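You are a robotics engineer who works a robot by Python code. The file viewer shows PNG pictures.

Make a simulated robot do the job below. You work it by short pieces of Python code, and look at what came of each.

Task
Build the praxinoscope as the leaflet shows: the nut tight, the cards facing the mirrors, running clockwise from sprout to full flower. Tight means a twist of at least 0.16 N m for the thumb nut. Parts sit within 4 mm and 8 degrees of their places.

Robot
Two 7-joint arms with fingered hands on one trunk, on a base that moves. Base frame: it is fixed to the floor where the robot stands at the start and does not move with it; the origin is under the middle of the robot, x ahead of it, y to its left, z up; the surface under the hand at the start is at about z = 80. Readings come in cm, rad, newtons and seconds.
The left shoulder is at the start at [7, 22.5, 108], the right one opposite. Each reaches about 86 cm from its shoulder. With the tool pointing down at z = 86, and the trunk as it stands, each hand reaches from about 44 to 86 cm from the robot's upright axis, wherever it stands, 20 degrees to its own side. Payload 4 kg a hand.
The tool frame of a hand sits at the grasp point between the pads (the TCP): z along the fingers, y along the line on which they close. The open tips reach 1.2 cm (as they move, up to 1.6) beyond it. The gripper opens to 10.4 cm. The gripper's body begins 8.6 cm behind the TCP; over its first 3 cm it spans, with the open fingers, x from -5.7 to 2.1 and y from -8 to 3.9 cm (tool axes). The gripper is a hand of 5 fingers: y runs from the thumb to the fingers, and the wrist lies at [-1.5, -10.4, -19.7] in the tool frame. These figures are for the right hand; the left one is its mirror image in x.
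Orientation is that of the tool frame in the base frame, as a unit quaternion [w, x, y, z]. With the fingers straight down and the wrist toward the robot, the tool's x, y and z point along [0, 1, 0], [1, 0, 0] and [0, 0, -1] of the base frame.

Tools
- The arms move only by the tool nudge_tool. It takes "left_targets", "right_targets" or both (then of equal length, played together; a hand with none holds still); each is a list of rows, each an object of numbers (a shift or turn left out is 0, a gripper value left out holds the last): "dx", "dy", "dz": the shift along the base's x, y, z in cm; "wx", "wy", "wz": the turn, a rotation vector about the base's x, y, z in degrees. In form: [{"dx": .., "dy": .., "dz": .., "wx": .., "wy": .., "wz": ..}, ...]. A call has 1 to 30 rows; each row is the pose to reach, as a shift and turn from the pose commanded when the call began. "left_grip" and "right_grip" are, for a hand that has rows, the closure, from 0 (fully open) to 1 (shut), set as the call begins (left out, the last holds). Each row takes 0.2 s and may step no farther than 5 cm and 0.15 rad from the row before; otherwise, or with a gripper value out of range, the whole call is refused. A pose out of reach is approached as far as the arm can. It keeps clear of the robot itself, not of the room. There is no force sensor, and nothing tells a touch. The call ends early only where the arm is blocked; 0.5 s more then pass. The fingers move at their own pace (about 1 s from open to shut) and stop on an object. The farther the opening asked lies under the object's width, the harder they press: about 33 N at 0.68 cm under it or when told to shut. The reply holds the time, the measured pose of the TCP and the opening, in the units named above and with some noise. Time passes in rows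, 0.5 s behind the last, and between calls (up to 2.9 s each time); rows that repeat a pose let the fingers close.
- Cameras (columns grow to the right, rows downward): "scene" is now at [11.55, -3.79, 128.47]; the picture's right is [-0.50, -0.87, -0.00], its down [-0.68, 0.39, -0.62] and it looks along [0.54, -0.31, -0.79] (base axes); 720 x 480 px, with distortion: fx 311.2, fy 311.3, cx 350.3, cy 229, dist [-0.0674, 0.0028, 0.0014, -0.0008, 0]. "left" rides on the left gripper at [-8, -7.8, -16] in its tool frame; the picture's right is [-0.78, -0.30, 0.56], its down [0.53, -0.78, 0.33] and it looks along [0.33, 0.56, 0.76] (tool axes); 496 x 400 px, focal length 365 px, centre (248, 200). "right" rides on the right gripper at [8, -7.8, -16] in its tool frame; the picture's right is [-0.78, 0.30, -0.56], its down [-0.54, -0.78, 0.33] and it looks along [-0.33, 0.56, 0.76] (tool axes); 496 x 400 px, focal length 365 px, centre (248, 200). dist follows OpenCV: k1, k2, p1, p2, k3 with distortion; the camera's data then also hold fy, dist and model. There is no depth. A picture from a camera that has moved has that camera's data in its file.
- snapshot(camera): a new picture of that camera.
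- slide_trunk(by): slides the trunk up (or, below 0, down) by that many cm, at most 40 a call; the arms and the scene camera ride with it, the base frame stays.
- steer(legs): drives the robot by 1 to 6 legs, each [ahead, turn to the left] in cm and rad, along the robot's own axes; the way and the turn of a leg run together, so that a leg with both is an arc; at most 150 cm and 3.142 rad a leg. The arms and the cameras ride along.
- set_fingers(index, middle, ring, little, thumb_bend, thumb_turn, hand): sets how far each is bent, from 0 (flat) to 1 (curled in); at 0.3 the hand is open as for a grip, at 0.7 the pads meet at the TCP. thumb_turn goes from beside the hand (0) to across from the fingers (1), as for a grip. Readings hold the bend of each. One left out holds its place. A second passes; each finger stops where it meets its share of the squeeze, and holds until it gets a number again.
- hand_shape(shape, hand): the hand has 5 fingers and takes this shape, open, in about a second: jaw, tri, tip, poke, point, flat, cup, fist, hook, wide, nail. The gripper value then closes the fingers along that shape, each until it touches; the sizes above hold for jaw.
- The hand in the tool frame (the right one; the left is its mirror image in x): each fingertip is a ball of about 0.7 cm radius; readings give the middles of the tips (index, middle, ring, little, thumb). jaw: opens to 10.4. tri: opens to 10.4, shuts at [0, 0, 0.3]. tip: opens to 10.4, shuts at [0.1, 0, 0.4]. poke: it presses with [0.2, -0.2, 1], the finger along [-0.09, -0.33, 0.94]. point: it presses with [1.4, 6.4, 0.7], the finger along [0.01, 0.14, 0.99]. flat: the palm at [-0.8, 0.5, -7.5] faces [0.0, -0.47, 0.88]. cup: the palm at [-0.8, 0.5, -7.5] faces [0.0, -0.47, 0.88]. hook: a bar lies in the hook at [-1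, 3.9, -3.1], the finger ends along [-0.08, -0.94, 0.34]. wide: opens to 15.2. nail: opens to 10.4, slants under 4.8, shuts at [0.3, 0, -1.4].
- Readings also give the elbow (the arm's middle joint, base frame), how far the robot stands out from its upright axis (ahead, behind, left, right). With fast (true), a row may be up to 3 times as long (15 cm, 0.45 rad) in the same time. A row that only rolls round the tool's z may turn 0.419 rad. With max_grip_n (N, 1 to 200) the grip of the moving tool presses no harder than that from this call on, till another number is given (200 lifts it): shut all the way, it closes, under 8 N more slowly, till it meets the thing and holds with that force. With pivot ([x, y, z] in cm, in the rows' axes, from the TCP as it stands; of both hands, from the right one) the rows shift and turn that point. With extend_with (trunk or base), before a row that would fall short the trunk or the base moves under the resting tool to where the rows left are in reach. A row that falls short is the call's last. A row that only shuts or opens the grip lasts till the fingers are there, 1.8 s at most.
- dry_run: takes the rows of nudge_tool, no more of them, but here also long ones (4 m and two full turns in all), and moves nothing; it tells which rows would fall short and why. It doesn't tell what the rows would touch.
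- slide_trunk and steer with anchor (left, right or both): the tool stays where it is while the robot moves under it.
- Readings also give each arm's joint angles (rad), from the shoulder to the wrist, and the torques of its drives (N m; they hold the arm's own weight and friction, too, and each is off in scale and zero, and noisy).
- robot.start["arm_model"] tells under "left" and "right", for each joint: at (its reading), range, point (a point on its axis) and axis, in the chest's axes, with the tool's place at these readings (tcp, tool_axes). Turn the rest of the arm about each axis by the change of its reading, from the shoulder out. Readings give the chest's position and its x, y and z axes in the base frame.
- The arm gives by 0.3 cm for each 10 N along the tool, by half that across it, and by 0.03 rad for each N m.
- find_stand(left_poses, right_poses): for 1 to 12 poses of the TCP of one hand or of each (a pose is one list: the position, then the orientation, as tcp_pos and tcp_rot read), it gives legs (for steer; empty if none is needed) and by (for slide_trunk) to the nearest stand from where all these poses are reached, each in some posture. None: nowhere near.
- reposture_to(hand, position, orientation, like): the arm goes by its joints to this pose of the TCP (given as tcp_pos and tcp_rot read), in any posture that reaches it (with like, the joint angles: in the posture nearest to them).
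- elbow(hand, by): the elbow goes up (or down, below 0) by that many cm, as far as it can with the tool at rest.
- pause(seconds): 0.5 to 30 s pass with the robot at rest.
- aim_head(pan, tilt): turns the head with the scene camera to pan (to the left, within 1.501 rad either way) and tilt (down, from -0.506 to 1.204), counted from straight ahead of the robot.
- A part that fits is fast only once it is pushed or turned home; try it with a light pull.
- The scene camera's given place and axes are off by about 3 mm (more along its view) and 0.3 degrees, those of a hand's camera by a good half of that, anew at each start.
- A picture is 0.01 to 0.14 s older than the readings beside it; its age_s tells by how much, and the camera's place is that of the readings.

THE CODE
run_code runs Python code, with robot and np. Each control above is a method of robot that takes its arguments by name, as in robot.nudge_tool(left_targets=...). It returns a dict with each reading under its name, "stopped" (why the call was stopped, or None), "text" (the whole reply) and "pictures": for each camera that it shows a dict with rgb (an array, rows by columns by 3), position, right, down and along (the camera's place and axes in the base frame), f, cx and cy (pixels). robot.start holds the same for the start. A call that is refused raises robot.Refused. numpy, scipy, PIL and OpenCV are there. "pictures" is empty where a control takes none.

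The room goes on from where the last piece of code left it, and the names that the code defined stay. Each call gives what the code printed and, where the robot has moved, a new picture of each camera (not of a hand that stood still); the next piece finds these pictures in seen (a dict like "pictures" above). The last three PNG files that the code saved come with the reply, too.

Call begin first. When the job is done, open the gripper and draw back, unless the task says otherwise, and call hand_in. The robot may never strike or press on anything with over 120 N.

Request:
begin()

```text
The code runs in /workdir/runs/start0.
clock: 0.0
left_tcp_pos: [55.89, -7.17, 112.81]
left_tcp_rot: [0.0, 0.707, 0.708, 0.0]
left_grip_width: 10.38
left_shape: jaw
left_bend: [0.3, 0.3, 0.3, 0.3, 0.3, 0.97]
left_fingertips: [[-0.63, 5.78, 0.3], [1.13, 5.83, 0.34], [2.79, 6.0, 0.02], [4.3, 5.79, -1.89], [-0.07, -5.84, 0.21]]
left_joint angles: [2.025, 0.061, -1.403, 1.293, -1.798, 1.665, -1.937]
left_joint torques: [14.6, 3.45, 6.39, -1.31, -0.83, -0.28, 0.07]
left_elbow: [36.4, 22.37, 122.85]
right_tcp_pos: [41.84, -46.59, 113.34]
right_tcp_rot: [0.0, 0.707, 0.707, 0.0]
right_grip_width: 10.35
right_shape: jaw
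right_bend: [0.3, 0.3, 0.3, 0.3, 0.3, 0.97]
right_fingertips: [[0.59, 5.8, 0.32], [-1.04, 5.95, 0.42], [-2.88, 5.88, -0.02], [-4.32, 5.63, -1.88], [0.0, -5.89, 0.27]]
right_joint angles: [0.438, 1.979, 0.038, 1.785, 1.934, -1.318, 0.218]
right_joint torques: [4.14, 13.35, 6.81, -3.83, -0.06, 0.84, -0.02]
right_elbow: [3.32, -52.54, 121.07]
trunk travel left (down, up): [-57.5, 36.5]
robot x, y, heading: [0.02, -0.16, -0.003]
stands out: [63.4, 27.0, 30.8, 59.9]
chest position: [-0.06, -0.08, 108.11]
chest axes: [[1.0, 0.0, -0.0002], [0.0, 1.0, 0.0002], [0.0002, -0.0002, 1.0]]
head pan, tilt: [-0.524, 0.904]
at 0 s; pictures: scene, right, left
```

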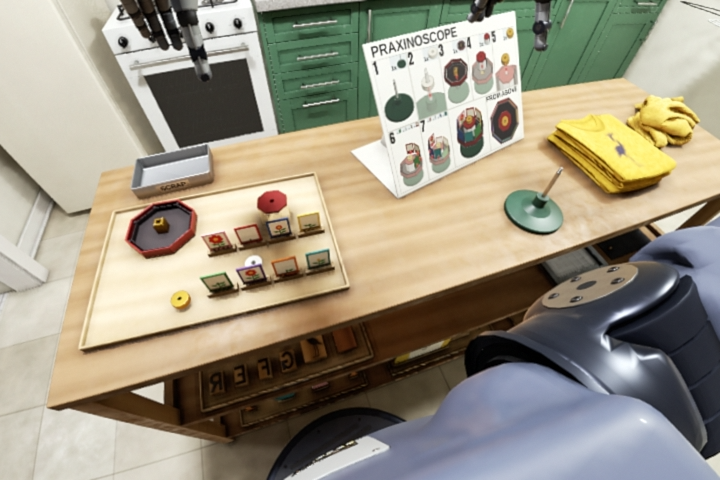

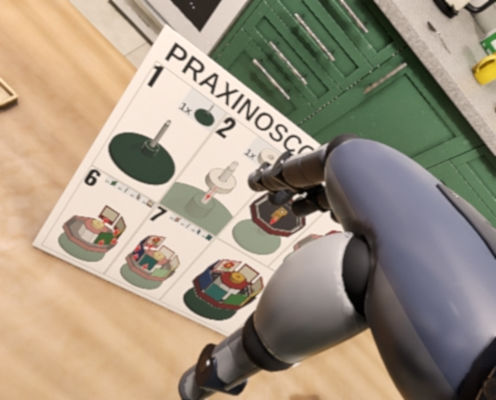

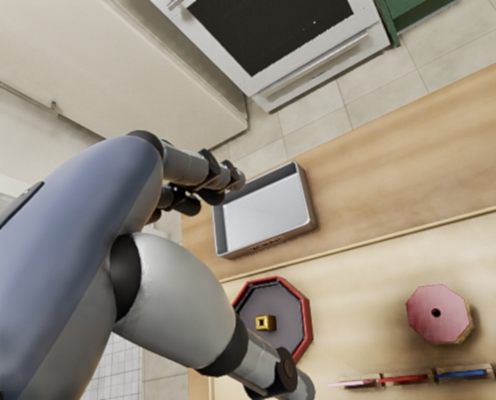

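```python
import pprint, cv2
from PIL import Image
s=robot.start
for k,v in s.items():
    if k=='pictures':
        for c,p in v.items():
            print(c,{a:(b if a!='rgb' else b.shape) for a,b in p.items()})
    elif k!='text': print(k,v)
def save(rgb,name,box=None,sc=3):
    im=Image.fromarray(np.asarray(rgb).astype(np.uint8))
    if box: im=im.crop(box)
    im=im.resize((int(im.width*sc),int(im.height*sc)),Image.LANCZOS); im.save(name)
save(s['pictures']['scene']['rgb'],'a.png',(340,0,560,210),5)
save(s['pictures']['scene']['rgb'],'b.png',(70,140,370,360),4)
```

```text
stopped None
clock 0.0
left_tcp_pos [55.89, -7.17, 112.81]
left_tcp_rot [0.0, 0.707, 0.708, 0.0]
left_grip_width 10.38
left_shape jaw
left_bend [0.3, 0.3, 0.3, 0.3, 0.3, 0.97]
left_fingertips [[-0.63, 5.78, 0.3], [1.13, 5.83, 0.34], [2.79, 6.0, 0.02], [4.3, 5.79, -1.89], [-0.07, -5.84, 0.21]]
left_joint angles [2.025, 0.061, -1.403, 1.293, -1.798, 1.665, -1.937]
left_joint torques [14.6, 3.45, 6.39, -1.31, -0.83, -0.28, 0.07]
left_elbow [36.4, 22.37, 122.85]
right_tcp_pos [41.84, -46.59, 113.34]
right_tcp_rot [0.0, 0.707, 0.707, 0.0]
right_grip_width 10.35
right_shape jaw
right_bend [0.3, 0.3, 0.3, 0.3, 0.3, 0.97]
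right_fingertips [[0.59, 5.8, 0.32], [-1.04, 5.95, 0.42], [-2.88, 5.88, -0.02], [-4.32, 5.63, -1.88], [0.0, -5.89, 0.27]]
right_joint angles [0.438, 1.979, 0.038, 1.785, 1.934, -1.318, 0.218]
right_joint torques [4.14, 13.35, 6.81, -3.83, -0.06, 0.84, -0.02]
right_elbow [3.32, -52.54, 121.07]
trunk travel left (down, up) [-57.5, 36.5]
robot x, y, heading [0.02, -0.16, -0.003]
stands out [63.4, 27.0, 30.8, 59.9]
chest position [-0.06, -0.08, 108.11]
chest axes [[1.0, 0.0, -0.0002], [0.0, 1.0, 0.0002], [0.0002, -0.0002, 1.0]]
head pan, tilt [-0.524, 0.904]
scene {'position': array([ 11.55,  -3.79, 128.47]), 'right': array([-4.993e-01, -8.664e-01, -1.000e-04]), 'down': array([-0.6805,  0.3923, -0.6189]), 'along': array([ 0.5363, -0.3089, -0.7855]), 'f': 311.2, 'cx': 350.3, 'cy': 229.0, 'fy': 311.3, 'dist': array([-0.0674,  0.0028,  0.0014, -0.0008,  0.    ]), 'model': 'radial', 'age_s': 0.025, 'rgb': (480, 720, 3)}
right {'position': array([ 34.  , -38.58, 129.31]), 'right': array([ 0.2974, -0.7765,  0.5555]), 'down': array([-0.7769, -0.535 , -0.332 ]), 'along': array([ 0.555 , -0.3328, -0.7624]), 'f': 365.4, 'cx': 248.0, 'cy': 200.0, 'age_s': 0.015, 'rgb': (400, 496, 3)}
left {'position': array([ 48.12, -15.22, 128.98]), 'right': array([-0.2958, -0.7758, -0.5575]), 'down': array([-0.7773,  0.5346, -0.3315]), 'along': array([ 0.5553,  0.3353, -0.7611]), 'f': 365.4, 'cx': 248.0, 'cy': 200.0, 'age_s': 0.019, 'rgb': (400, 496, 3)}
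arm_model {'left': {'at': [2.02493, 0.06126, -1.40342, 1.29242, -1.79839, 1.66522, -1.93679], 'range': [[-1.15192, 2.96706], [-0.40143, 2.56563], [-2.56563, 2.56563], [0.03491, 2.51327], [-2.86234, 2.86234], [-2.00713, 2.00713], [-3.00197, 3.00197]], 'point': [[6.98, 15.52, 0.0], [6.98, 22.52, 0.0], [15.86, 23.13, 4.34], [36.54, 22.58, 14.81], [40.54, 14.01, 18.43], [45.35, -5.58, 24.55], [48.66, -5.58, 20.15]], 'axis': [[0.0, -1.0, 0.0002], [-0.4389, 0.0002, 0.8985], [-0.8969, -0.0612, -0.4381], [0.4419, -0.1665, -0.8815], [-0.2282, 0.9294, -0.2899], [0.7455, 0.3584, 0.562], [-0.6019, -0.0001, 0.7985]], 'slides': [False, False, False, False, False, False, False], 'tcp': [55.8, -7.08, 4.82], 'tool_axes': [[-0.0004, 1.0, -0.0003], [1.0, 0.0004, 0.0002], [0.0002, -0.0003, -1.0]]}, 'right': {'at': [0.43755, 1.97973, 0.03857, 1.78477, 1.93417, -1.31755, 0.21817], 'range': [[-1.15192, 2.96706], [-0.40143, 2.56563], [-2.56563, 2.56563], [0.03491, 2.51327], [-2.86234, 2.86234], [-2.00713, 2.00713], [-3.00197, 3.00197]], 'point': [[6.98, -15.48, 0.01], [6.98, -22.48, 0.01], [5.32, -31.56, 3.58], [3.2, -52.72, 12.81], [12.23, -52.43, 17.37], [31.32, -48.0, 25.14], [34.63, -48.0, 20.74]], 'axis': [[0.0, -1.0, 0.0002], [-0.9058, -0.0001, -0.4238], [-0.1685, -0.9175, 0.3603], [-0.4234, 0.3975, 0.8141], [0.9056, 0.2099, 0.3685], [0.1733, -0.9762, 0.1302], [0.6017, 0.0003, -0.7988]], 'slides': [False, False, False, False, False, False, False], 'tcp': [41.76, -46.49, 5.41], 'tool_axes': [[-0.0005, 1.0, 0.0001], [1.0, 0.0005, -0.0002], [-0.0002, 0.0001, -1.0]]}}
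at 0 s; pictures: a.png, b.png
```

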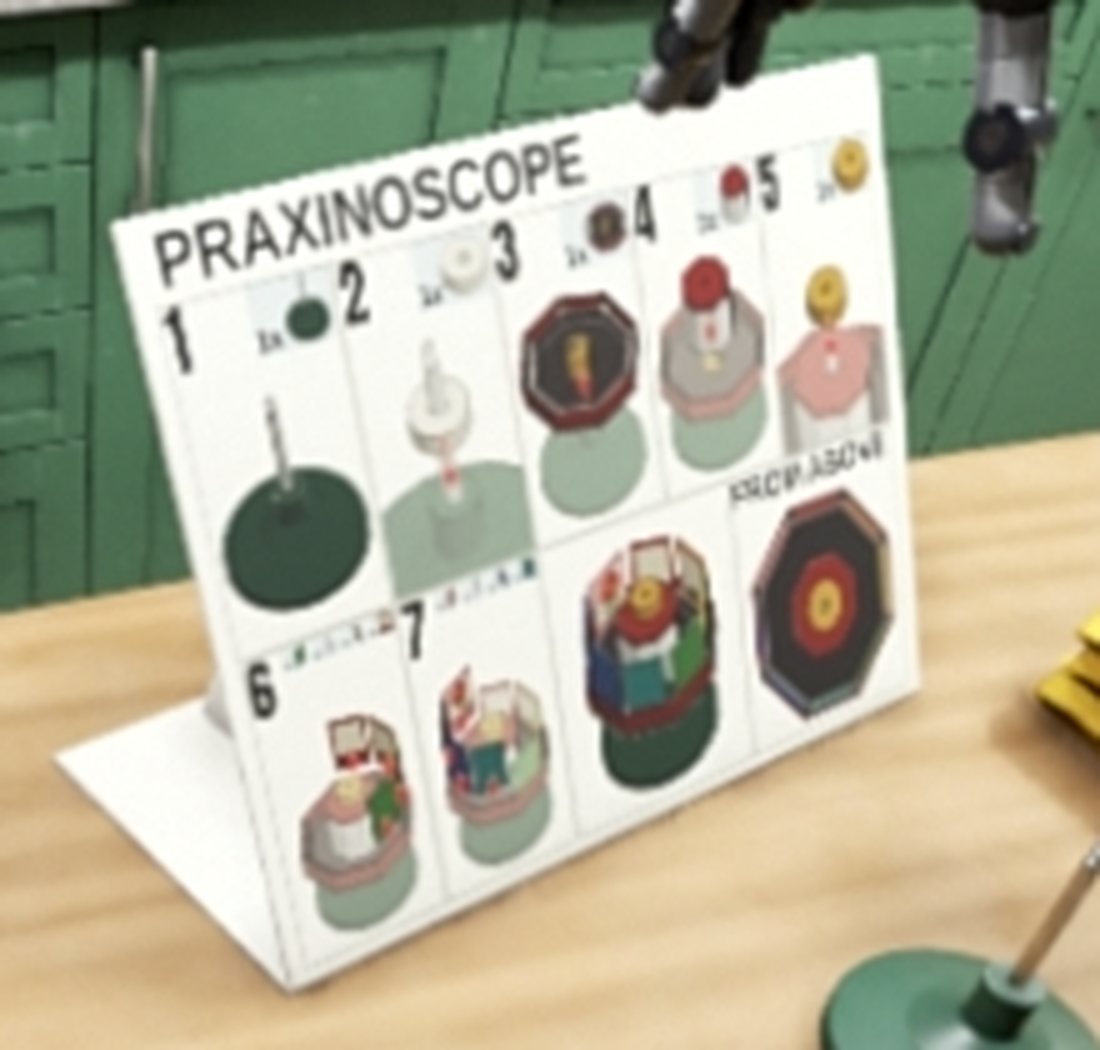

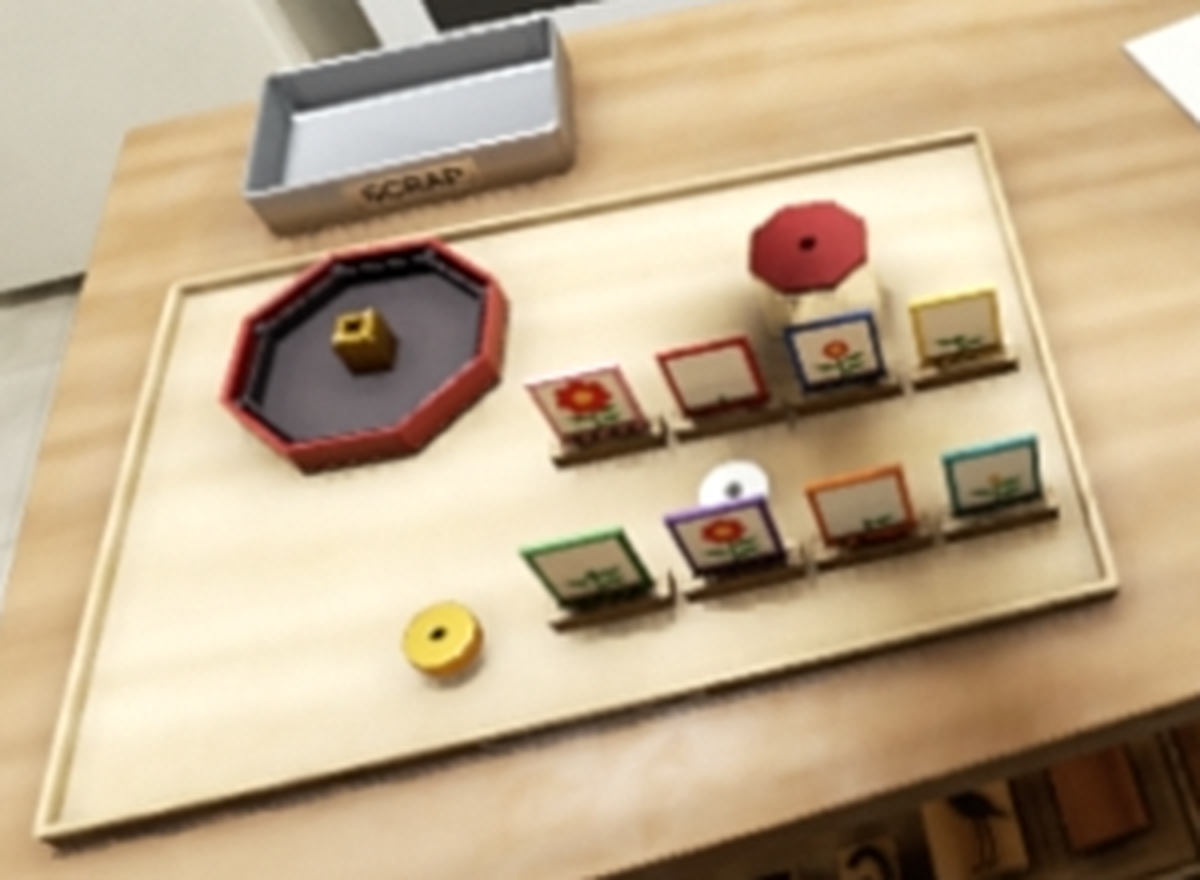

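```python
from scipy.spatial.transform import Rotation as Rot
def ray(p,u,v):
    if 'dist' in p and p.get('dist') is not None:
        K=np.array([[p['f'],0,p['cx']],[0,p.get('fy',p['f']),p['cy']],[0,0,1]])
        x,y=cv2.undistortPoints(np.array([[[u,v]]],float),K,np.array(p['dist'],float))[0,0]
    else:
        x=(u-p['cx'])/p['f']; y=(v-p['cy'])/p['f']
    d=np.array(p['along'])+x*np.array(p['right'])+y*np.array(p['down'])
    return np.array(p['position'],float),d/np.linalg.norm(d)
def onz(p,u,v,z):
    o,d=ray(p,u,v); return o+d*(z-o[2])/d[2]
def proj(p,X):
    X=np.atleast_2d(np.array(X,float))-np.array(p['position'])
    c=np.stack([X@p['right'],X@p['down'],X@p['along']],1)
    if 'dist' in p and p.get('dist') is not None:
        K=np.array([[p['f'],0,p['cx']],[0,p.get('fy',p['f']),p['cy']],[0,0,1]])
        return cv2.projectPoints(c,np.zeros(3),np.zeros(3),K,np.array(p['dist'],float))[0][:,0]
    return np.stack([p['cx']+p['f']*c[:,0]/c[:,2],p['cy']+p['f']*c[:,1]/c[:,2]],1)
def tri(obs):
    A=np.zeros((3,3));b=np.zeros(3);R=[]
    for p,u,v in obs:
        o,d=ray(p,u,v);M=np.eye(3)-np.outer(d,d);A+=M;b+=M@o;R.append((o,M))
    X=np.linalg.solve(A,b)
    return X,[round(float(np.linalg.norm(M@(X-o))),2) for o,M in R]
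np.set_printoptions(precision=2,suppress=True,linewidth=150)
S0=s['pictures']['scene'];L0=s['pictures']['left'];R0=s['pictures']['right']
for n,(u,v) in dict(base=(534,212),nut=(181,300),washer=(253,262),drum=(162,230),tray1=(81,349),tray2=(349,288),tray3=(316,173),tray4=(112,211),leaf1=(398,198),leaf2=(524,138),leaf3=(351,152),t1=(48,407),t2=(102,172),t3=(622,78),tf=(600,243),green=(222,292),teal=(320,270),pink=(222,253),yel=(311,232),shirt=(610,193),shirt2=(547,138)).items():
    print(n,onz(S0,u,v,80))
print(tri([(S0,272,201),(L0,436,313)]))
print(tri([(S0,158.5,221.5),(L0,261,322)]))
print(tri([(S0,363,44),(R0,166,26)]))
print(tri([(S0,398,198),(R0,33,245)]))
print(tri([(S0,316,173),(R0,17,96)]))
```

```text
base [ 29.12 -59.09  80.  ]
nut [45.74 10.   80.  ]
washer [46.9  -3.48 80.  ]
drum [63.52 10.33 80.  ]
tray1 [45.05 26.6  80.  ]
tray2 [ 33.51 -16.18  80.  ]
tray3 [ 62.94 -24.22  80.  ]
tray4 [74.86 19.45 80.  ]
leaf1 [ 46.88 -36.03  80.  ]
leaf2 [ 48.33 -78.76  80.  ]
leaf3 [ 65.6  -35.13  80.  ]
t1 [38.09 31.92 80.  ]
t2 [90.59 20.99 80.  ]
t3 [  56.16 -145.17   80.  ]
tf [ 16.54 -64.6   80.  ]
green [43.72  3.29 80.  ]
teal [ 39.23 -13.45  80.  ]
pink [51.76  1.02 80.  ]
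yel [ 47.86 -15.77  80.  ]
shirt [ 23.83 -80.45  80.  ]
shirt2 [ 45.27 -84.68  80.  ]
(array([ 54.32, -11.29,  85.34]), [0.09, 0.09])
(array([62.77,  9.73, 83.14]), [0.04, 0.04])
(array([ 61.47, -35.4 , 106.34]), [0.3, 0.3])
(array([ 46.52, -35.94,  80.24]), [0.2, 0.2])
(array([ 61.94, -23.83,  80.92]), [0.02, 0.02])
at 0 s; pictures: none, as the robot has not moved
```

```python
import time
def q2R(q): return Rot.from_quat([q[1],q[2],q[3],q[0]]).as_matrix()
def R2q(R):
    q=Rot.from_matrix(R).as_quat(); return [float(q[3]),float(q[0]),float(q[1]),float(q[2])]
def rv(v): return Rot.from_rotvec(np.radians(np.array(v,float))).as_matrix()
RD=np.array([[0,1,0],[1,0,0],[0,0,-1.]]).T
last=dict(robot.start)
CMD={h:[np.array(last[h+'_tcp_pos']),RD.copy()] for h in('left','right')}
def upd(r):
    for k,v in r.items():
        if k!='pictures': last[k]=v
    return r
def meas(h): return np.array(last[h+'_tcp_pos'],float),q2R(last[h+'_tcp_rot'])
def sync(h=None):
    for hh in ([h] if h else ['left','right']): CMD[hh]=list(meas(hh))
def mkrows(h,way,step=4.0,ang=7.5):
    p0,R0_=CMD[h];rows=[];pp,RR=p0,R0_
    for (p,R) in way:
        p=np.array(p,float); w=Rot.from_matrix(R@RR.T).as_rotvec()
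        n=max(1,int(np.ceil(max(np.linalg.norm(p-pp)/step,np.degrees(np.linalg.norm(w))/ang)-1e-6)))
        for i in range(1,n+1):
            rows.append((pp+(p-pp)*i/n,Rot.from_rotvec(w*i/n).as_matrix()@RR))
        pp,RR=p,R
    return rows
def torow(h,p,R):
    d=p-CMD[h][0];w=np.degrees(Rot.from_matrix(R@CMD[h][1].T).as_rotvec())
    return dict(dx=float(d[0]),dy=float(d[1]),dz=float(d[2]),wx=float(w[0]),wy=float(w[1]),wz=float(w[2]))
def play(h,poses,grip=None,quiet=False,**kw):
    r=None
    for i in range(0,len(poses),30):
        ch=poses[i:i+30]
        a={h+'_targets':[torow(h,p,R) for p,R in ch]}
        if grip is not None and i==0: a[h+'_grip']=grip
        r=upd(robot.nudge_tool(**a,**kw))
        CMD[h]=[np.array(ch[-1][0],float),ch[-1][1].copy()]
        pm,Rm=meas(h)
        e=pm-CMD[h][0];ea=np.degrees(Rot.from_matrix(Rm@CMD[h][1].T).as_rotvec())
        if r['stopped']:
            print('STOPPED',r['stopped'],pm,e,ea); sync(h); return r
    if not quiet: print(h,'at',pm,'err',e,ea,'w',last[h+'_grip_width'],'t',last['clock'])
    return r
def go(h,p=None,R=None,grip=None,step=4.0,ang=7.5,hold=0,**kw):
    p=CMD[h][0] if p is None else np.array(p,float); R=CMD[h][1] if R is None else R
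    ps=mkrows(h,[(p,R)],step,ang); ps+= [ps[-1]]*hold
    return play(h,ps,grip,**kw)
def rel(h,d=(0,0,0),w=(0,0,0),**kw): return go(h,CMD[h][0]+np.array(d,float),rv(w)@CMD[h][1],**kw)
def snap(c):
    r=upd(robot.snapshot(camera=c)); return r['pictures'][c]
def dry(h,way):
    return robot.dry_run(**{h+'_targets':[torow(h,np.array(p,float),R) for p,R in way]})
print(dry('right',[([42,-68,112],rv([0,-20,0])@RD)])['text'])
r=go('right',[42,-66,112],rv([0,-20,0])@RD)
print(r['text'])
p=snap('right'); save(p['rgb'],'a.png',None,2.5)
```

```text
every row is in reach
right fingertips at the last pose, as now bent (base frame): [[47.5, -67.3, 113.7], [47.6, -69.0, 113.7], [47.5, -70.7, 114.1], [46.7, -72.2, 115.8], [36.5, -67.9, 109.8]]
right at [ 41.86 -65.77 111.97] err [-0.14  0.23 -0.03] [ 0.09  0.05 -0.07] w 10.35 t 1.6
clock: 1.6
left_tcp_pos: [55.91, -7.14, 112.8]
left_tcp_rot: [0.0, 0.707, 0.708, 0.0]
left_grip_width: 10.38
left_shape: jaw
left_bend: [0.3, 0.3, 0.3, 0.3, 0.3, 0.97]
left_fingertips: [[-0.63, 5.78, 0.3], [1.13, 5.83, 0.34], [2.79, 6.0, 0.02], [4.3, 5.79, -1.89], [-0.07, -5.84, 0.21]]
left_joint angles: [2.025, 0.061, -1.405, 1.293, -1.799, 1.665, -1.936]
left_joint torques: [14.99, 3.38, 6.27, -1.27, -0.85, -0.25, 0.05]
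left_elbow: [36.4, 22.37, 122.85]
right_tcp_pos: [41.86, -65.77, 111.97]
right_tcp_rot: [0.122, 0.697, 0.696, 0.123]
right_grip_width: 10.35
right_shape: jaw
right_bend: [0.3, 0.3, 0.3, 0.3, 0.3, 0.97]
right_fingertips: [[0.59, 5.8, 0.32], [-1.04, 5.95, 0.42], [-2.88, 5.88, -0.02], [-4.32, 5.63, -1.88], [0.0, -5.89, 0.27]]
right_joint angles: [1.087, 1.857, -0.663, 1.381, 2.002, -1.101, -0.405]
right_joint torques: [2.07, 10.03, 7.8, -1.17, 0.25, 1.1, -0.06]
right_elbow: [0.45, -54.64, 113.08]
right joints allow a turn about the tool's z of: [3.142, -0.873]
trunk travel left (down, up): [-57.5, 36.5]
robot x, y, heading: [0.02, -0.16, -0.003]
stands out: [63.5, 27.0, 30.8, 72.1]
chest position: [0.07, 0.12, 108.09]
chest axes: [[1.0, 0.0, -0.0001], [0.0, 1.0, -0.0002], [0.0001, 0.0002, 1.0]]
head pan, tilt: [-0.524, 0.904]
at 2 s; pictures: scene, right, a.png
```

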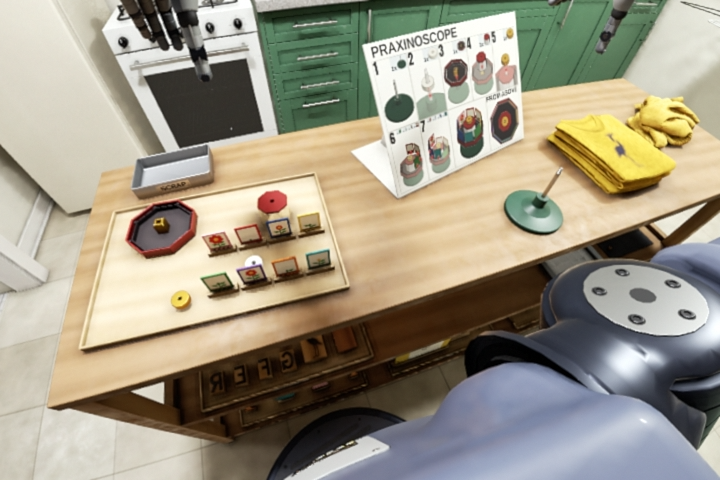

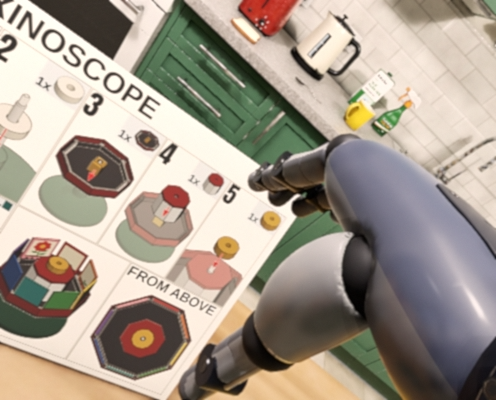

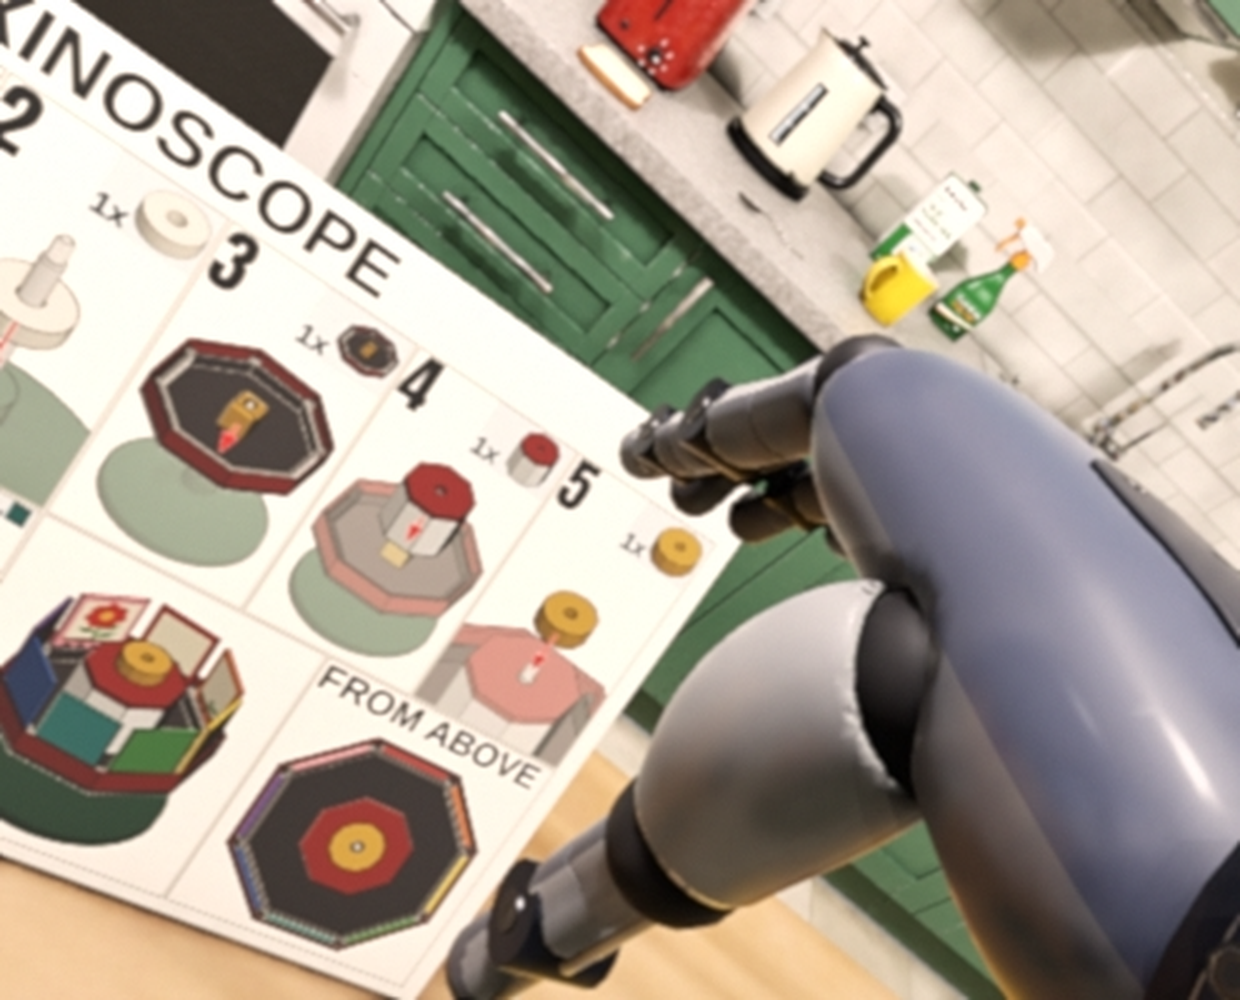

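```python
r=go('right',[43,-54,104],rv([0,-5,0])@RD)
p=snap('right'); 
def rect(p,o,ex,ey,W,H,sc):
    xs,ys=np.meshgrid(np.arange(int(W*sc))/sc,np.arange(int(H*sc))/sc)
    X=np.array(o)+xs.reshape(-1,1)*np.array(ex)+ys.reshape(-1,1)*np.array(ey)
    uv=proj(p,X).astype(np.float32).reshape(xs.shape+(2,))
    return cv2.remap(np.asarray(p['rgb']),uv[...,0],uv[...,1],cv2.INTER_CUBIC)
tl=np.array([61.47,-35.4,106.34]);bl=np.array([46.52,-35.94,80.24]);ey=(bl-tl)/np.linalg.norm(bl-tl)
save(rect(p,tl,[0.03,-1,0],ey,42,31,32),'a.png',None,1)
```

```text
right at [ 42.94 -53.7  103.96] err [-0.06  0.3  -0.04] [-0.09 -0.11  0.24] w 10.34 t 2.9
at 3 s; pictures: scene, right, a.png
```

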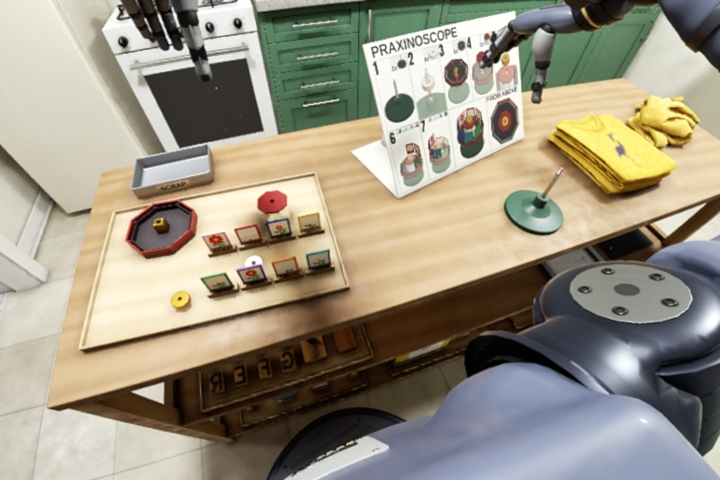

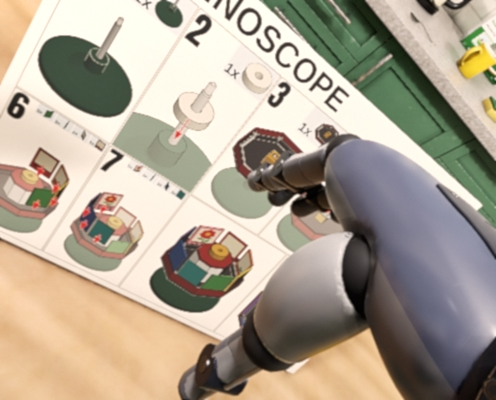

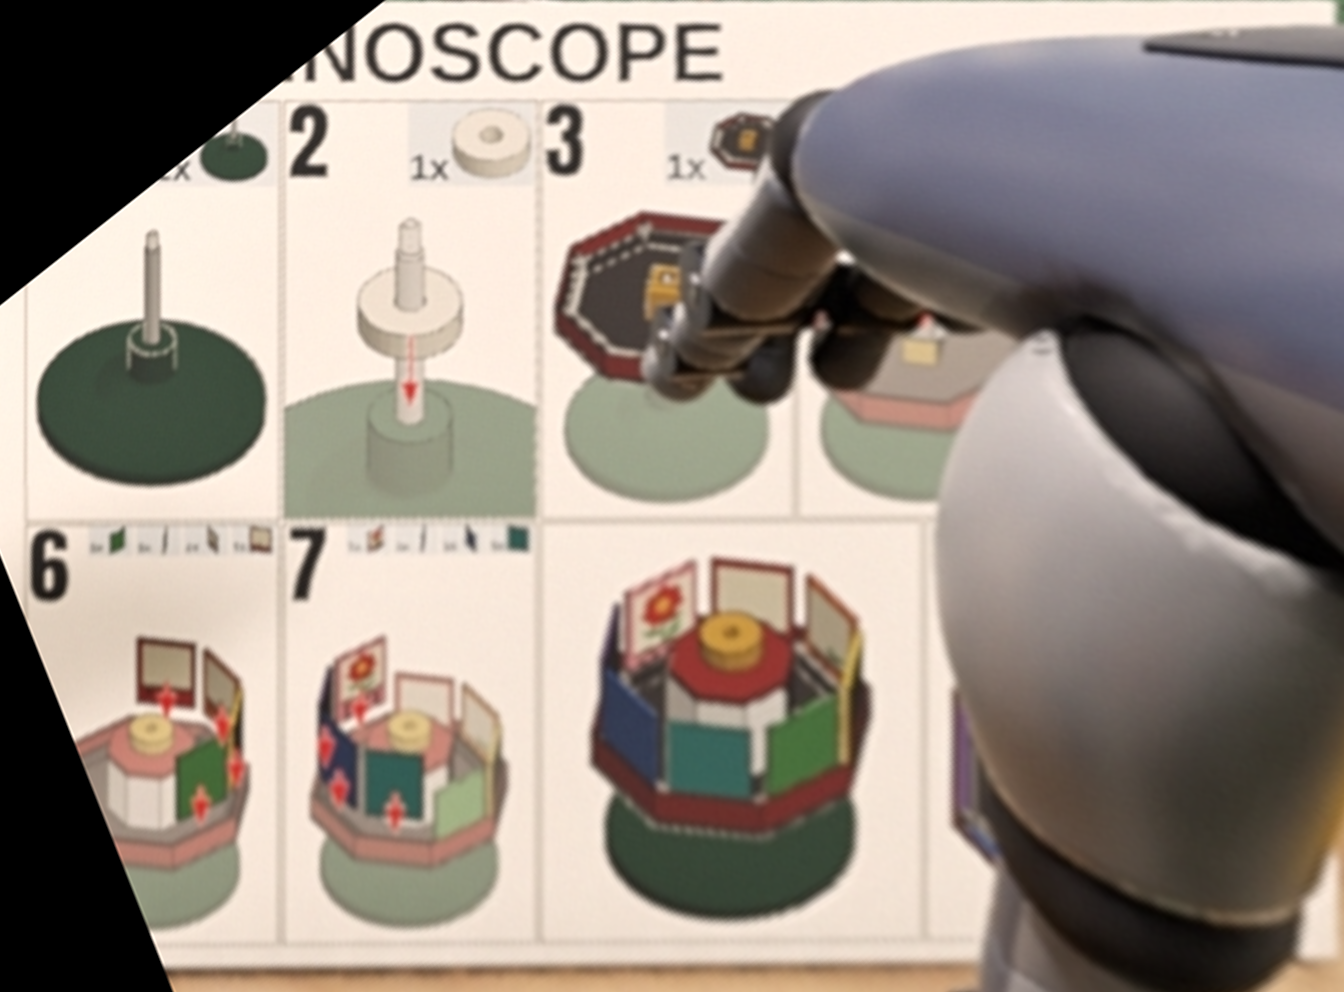

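```python
print(dry('right',[([30,-61,101],RD),([25,-59,99],RD),([30,-57,99],rv([0,0,-60])@RD)])['text'])
r=go('right',[29,-60,101],RD)
B1=snap('right'); save(B1['rgb'],'a.png',None,2.5)
r=go('right',[21,-58,99],RD)
B2=snap('right'); save(B2['rgb'],'b.png',None,2.5)
```

```text
every row is in reach
right fingertips at the last pose, as now bent (base frame): [[33.4, -61.7, 98.7], [31.9, -62.6, 98.6], [30.5, -63.4, 99.0], [29.1, -64.0, 100.9], [27.0, -51.8, 98.8]]
right at [ 28.74 -59.89 101.07] err [-0.26  0.11  0.07] [ 0.32 -0.32  0.16] w 10.34 t 4.1
right at [ 21.16 -57.99  99.18] err [0.16 0.01 0.18] [ 0.24 -0.24  0.24] w 10.34 t 5.3
at 5 s; pictures: scene, right, a.png, b.png
```

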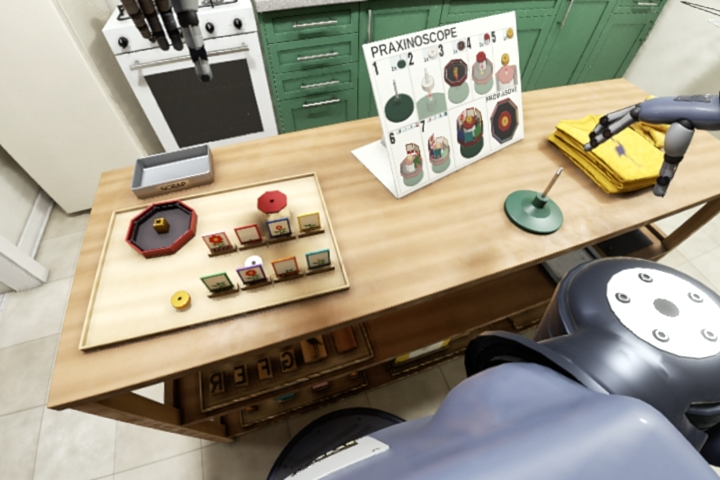

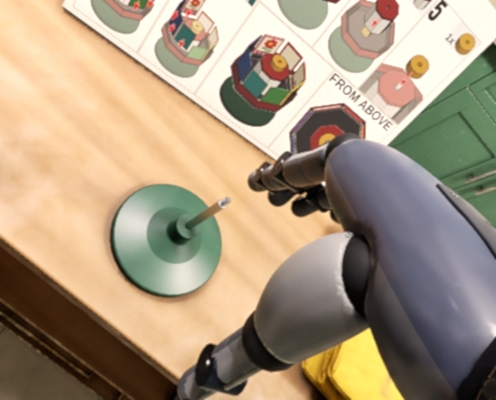

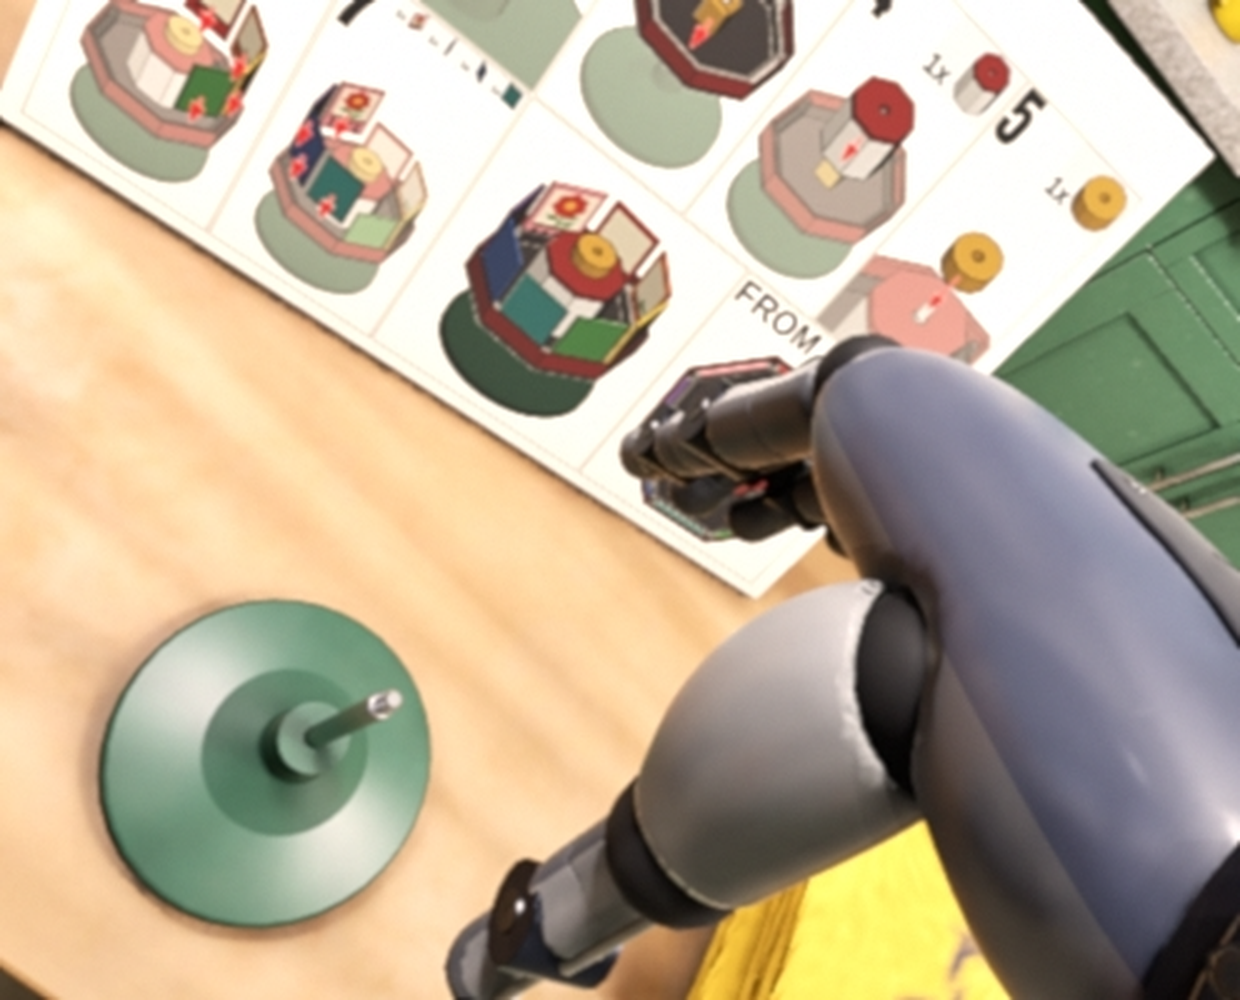

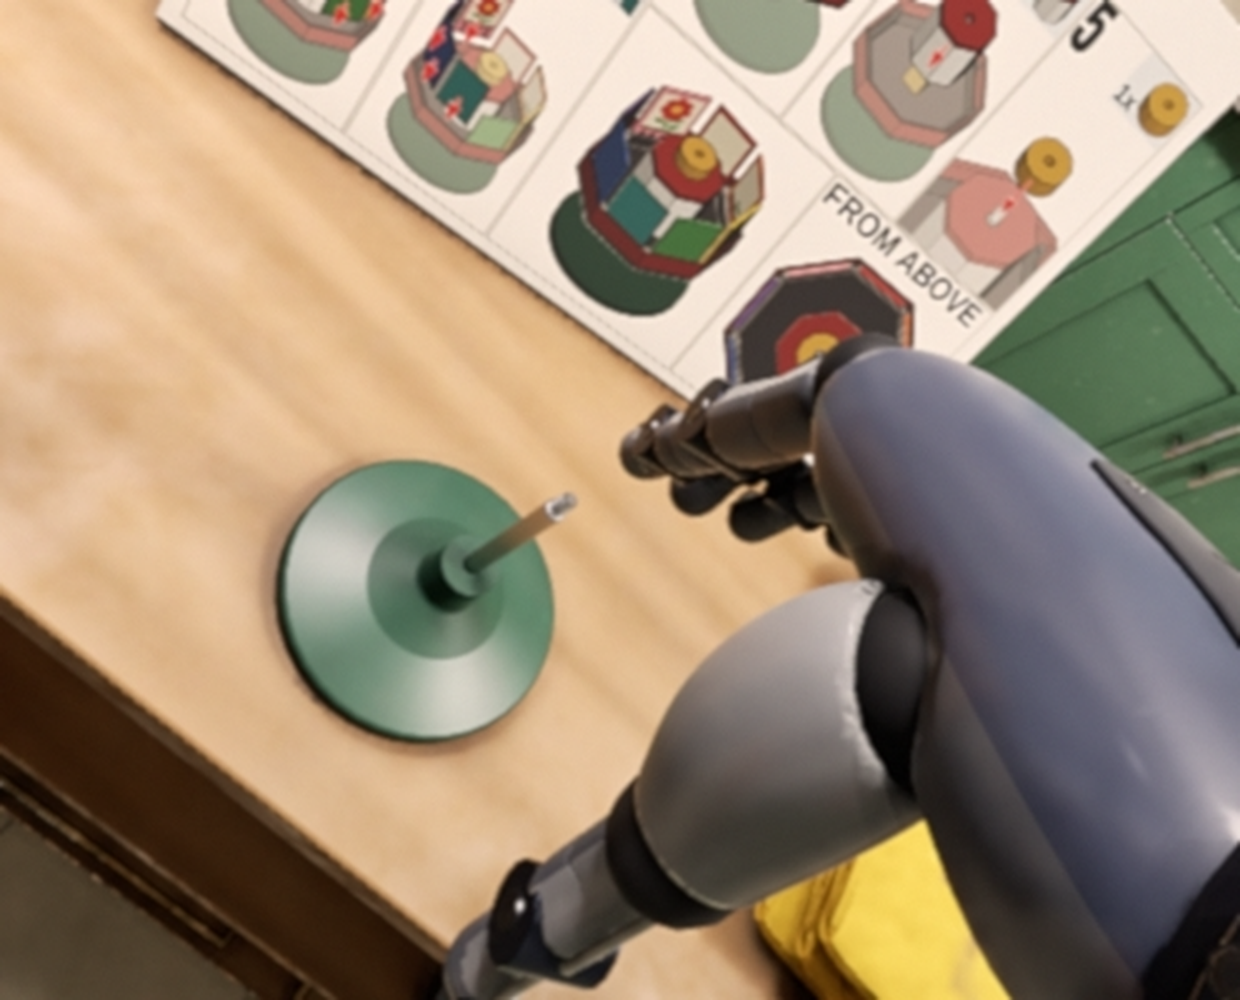

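```python
from PIL import ImageDraw
def zoomim(p,c,hw,sc=None,pts=None,lines=None,hh=None,gain=None,size=640):
    hh=hh or hw; sc=sc or size/(2*hw)
    rgb=np.asarray(p['rgb']).astype(np.float32)
    if gain: rgb=255*(np.clip(rgb/255,0,1))**gain
    x0,y0=c[0]-hw,c[1]-hh
    W,H=int(2*hw*sc),int(2*hh*sc)
    M=np.array([[sc,0,-x0*sc],[0,sc,-y0*sc]],float)
    im=Image.fromarray(np.clip(cv2.warpAffine(rgb,M,(W,H),flags=cv2.INTER_CUBIC),0,255).astype(np.uint8))
    d=ImageDraw.Draw(im)
    st=5 if hw<=30 else 10 if hw<=70 else 20 if hw<=160 else 50
    for u in range(int(np.ceil(x0/st))*st,int(x0+2*hw)+1,st):
        d.line([((u-x0)*sc,0),((u-x0)*sc,8)],fill=(0,255,255)); d.text(((u-x0)*sc+2,8),str(u),fill=(0,0,255))
    for v in range(int(np.ceil(y0/st))*st,int(y0+2*hh)+1,st):
        d.line([(0,(v-y0)*sc),(8,(v-y0)*sc)],fill=(0,255,255)); d.text((10,(v-y0)*sc-4),str(v),fill=(0,0,255))
    cols=[(255,0,255),(0,255,255),(0,255,0),(255,128,0),(255,255,0),(0,0,255)]
    if lines is not None:
        for i,L in enumerate(lines):
            uv=(proj(p,L)-[x0,y0])*sc
            for q in uv: d.point(tuple(q),fill=cols[i%6]); d.point((q[0]+1,q[1]),fill=cols[i%6]); d.point((q[0],q[1]+1),fill=cols[i%6]); d.point((q[0]+1,q[1]+1),fill=cols[i%6])
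    if pts is not None:
        for q in (proj(p,pts)-[x0,y0])*sc:
            d.line([(q[0]-5,q[1]),(q[0]+5,q[1])],fill=(255,0,255));d.line([(q[0],q[1]-5),(q[0],q[1]+5)],fill=(255,0,255))
    return im
def zat(p,X,hw,**kw): return zoomim(p,np.round(proj(p,X)[0]),hw,**kw)
def tile(ims,name,cols=None):
    cols=cols or len(ims); w=max(i.width for i in ims);h=max(i.height for i in ims);rows=(len(ims)+cols-1)//cols
    T=Image.new('RGB',(w*cols,h*rows))
    for k,i in enumerate(ims): T.paste(i,((k%cols)*w,(k//cols)*h))
    T.save(name)
def circ(c,r,n=60,R=np.eye(3)):
    a=np.linspace(0,2*np.pi,n,endpoint=False); return np.array(c,float)+np.stack([r*np.cos(a),r*np.sin(a),0*a],1)@R.T
def poly(P,n=12,closed=True):
    P=np.array(P,float);Q=np.roll(P,-1,0) if closed else P[1:]
    return np.concatenate([a+(b-a)*np.linspace(0,1,n,endpoint=False)[:,None] for a,b in zip(P,Q)])
print(dry('right',[([21,-61,96],rv([0,-35,0])@RD)])['text'])
r=go('right',[20,-62,94],rv([0,-35,0])@RD)
B3=snap('right')
tile([zat(p,[29,-58.7,86],70) for p in (B1,B2,B3)],'a.png')
```

```text
every row is in reach
right fingertips at the last pose, as now bent (base frame): [[25.9, -60.3, 99.1], [26.0, -62.0, 99.1], [25.8, -63.7, 99.4], [24.5, -65.2, 100.9], [16.2, -60.9, 92.5]]
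right at [ 20.03 -62.09  94.28] err [ 0.03 -0.09  0.28] [ 0.1   0.18 -0.05] w 10.34 t 7.4
at 7 s; pictures: scene, right, a.png
```

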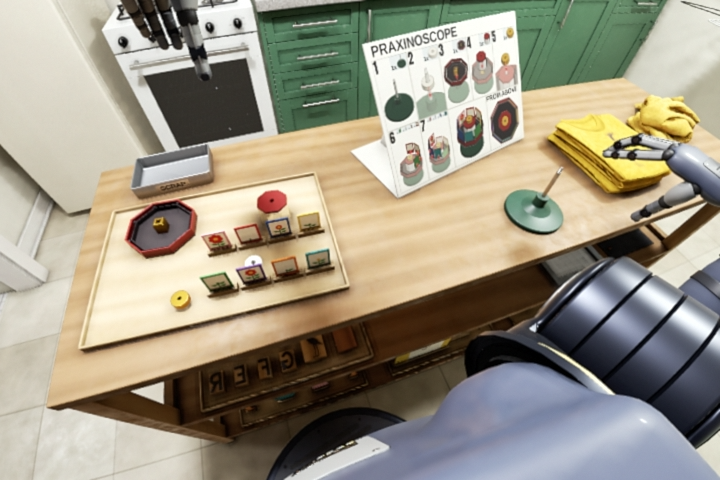

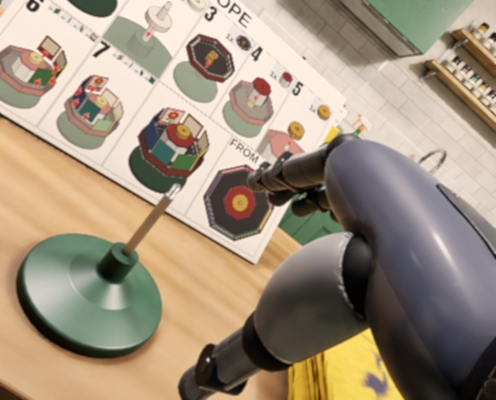

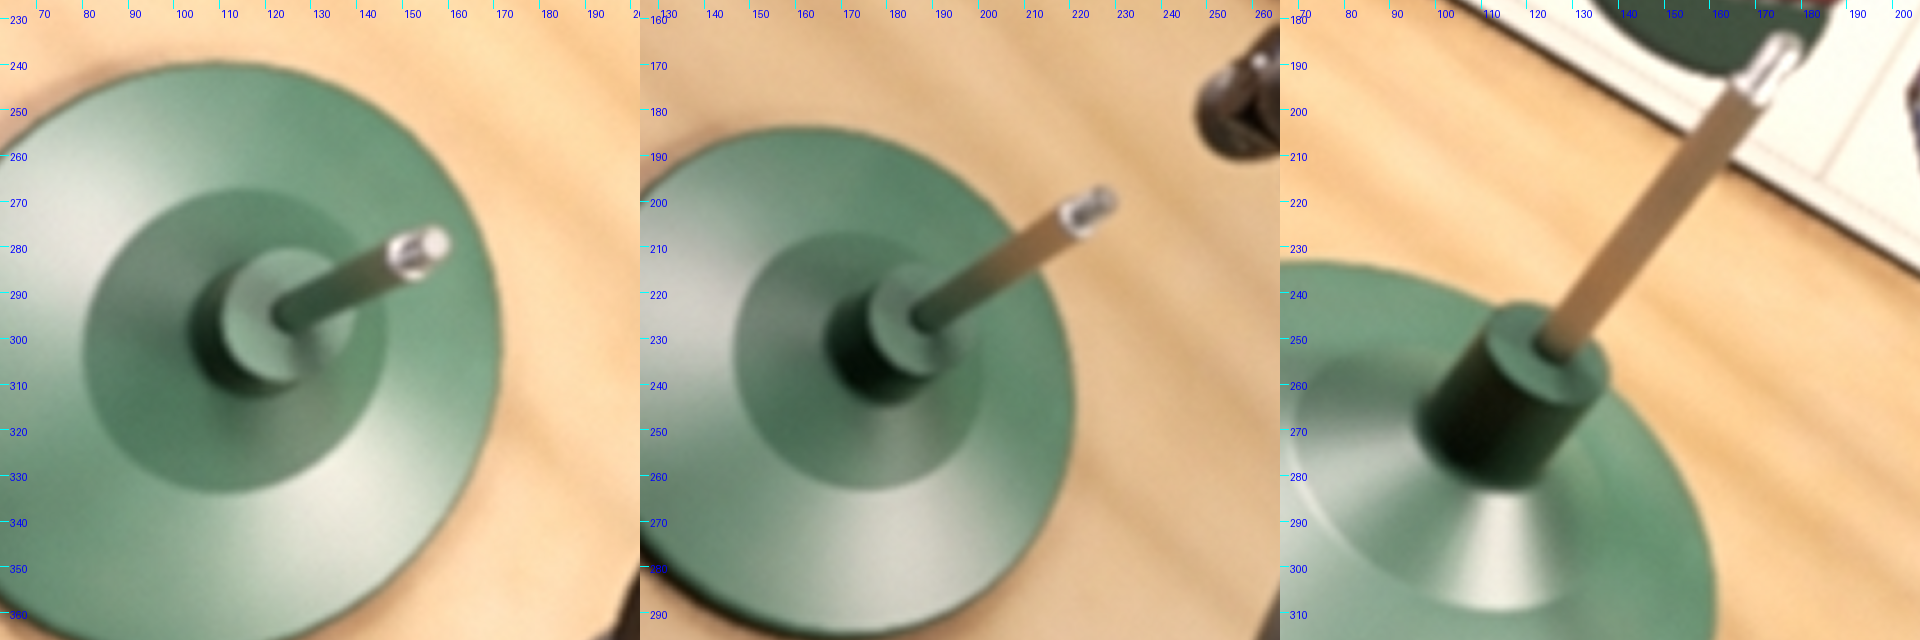

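```python
tip,e=tri([(B1,157,279.3),(B2,227.3,199.7),(B3,176.5,185.5)]);print(tip,e)
sh,e=tri([(B1,151.8,282.2),(B2,222,203.3),(B3,169,195.3)]);print(sh,e)
cl,e=tri([(B1,125,295),(B2,188,225.5),(B3,124.7,253)]);print(cl,e)
c=(tip[:2]+cl[:2])/2
L=[circ([*tip[:2],tip[2]],.22,20),circ([*c,sh[2]],.3,20),circ([*cl[:2],cl[2]],1.1),circ([*c,80.8],5.5,120),circ([*c,80],5.5,120)]
tile([zat(p,[29,-58.7,84],100,lines=L) for p in (B1,B2,B3)],'a.png')
tile([zat(S0,[29,-58.7,85],45,lines=L)],'b.png')
```

```text
[ 29.2  -58.35  92.12] [0.04, 0.04, 0.02]
[ 29.2  -58.36  91.15] [0.07, 0.09, 0.04]
[ 29.16 -58.35  84.81] [0.07, 0.1, 0.03]
at 7 s; pictures: a.png, b.png
```

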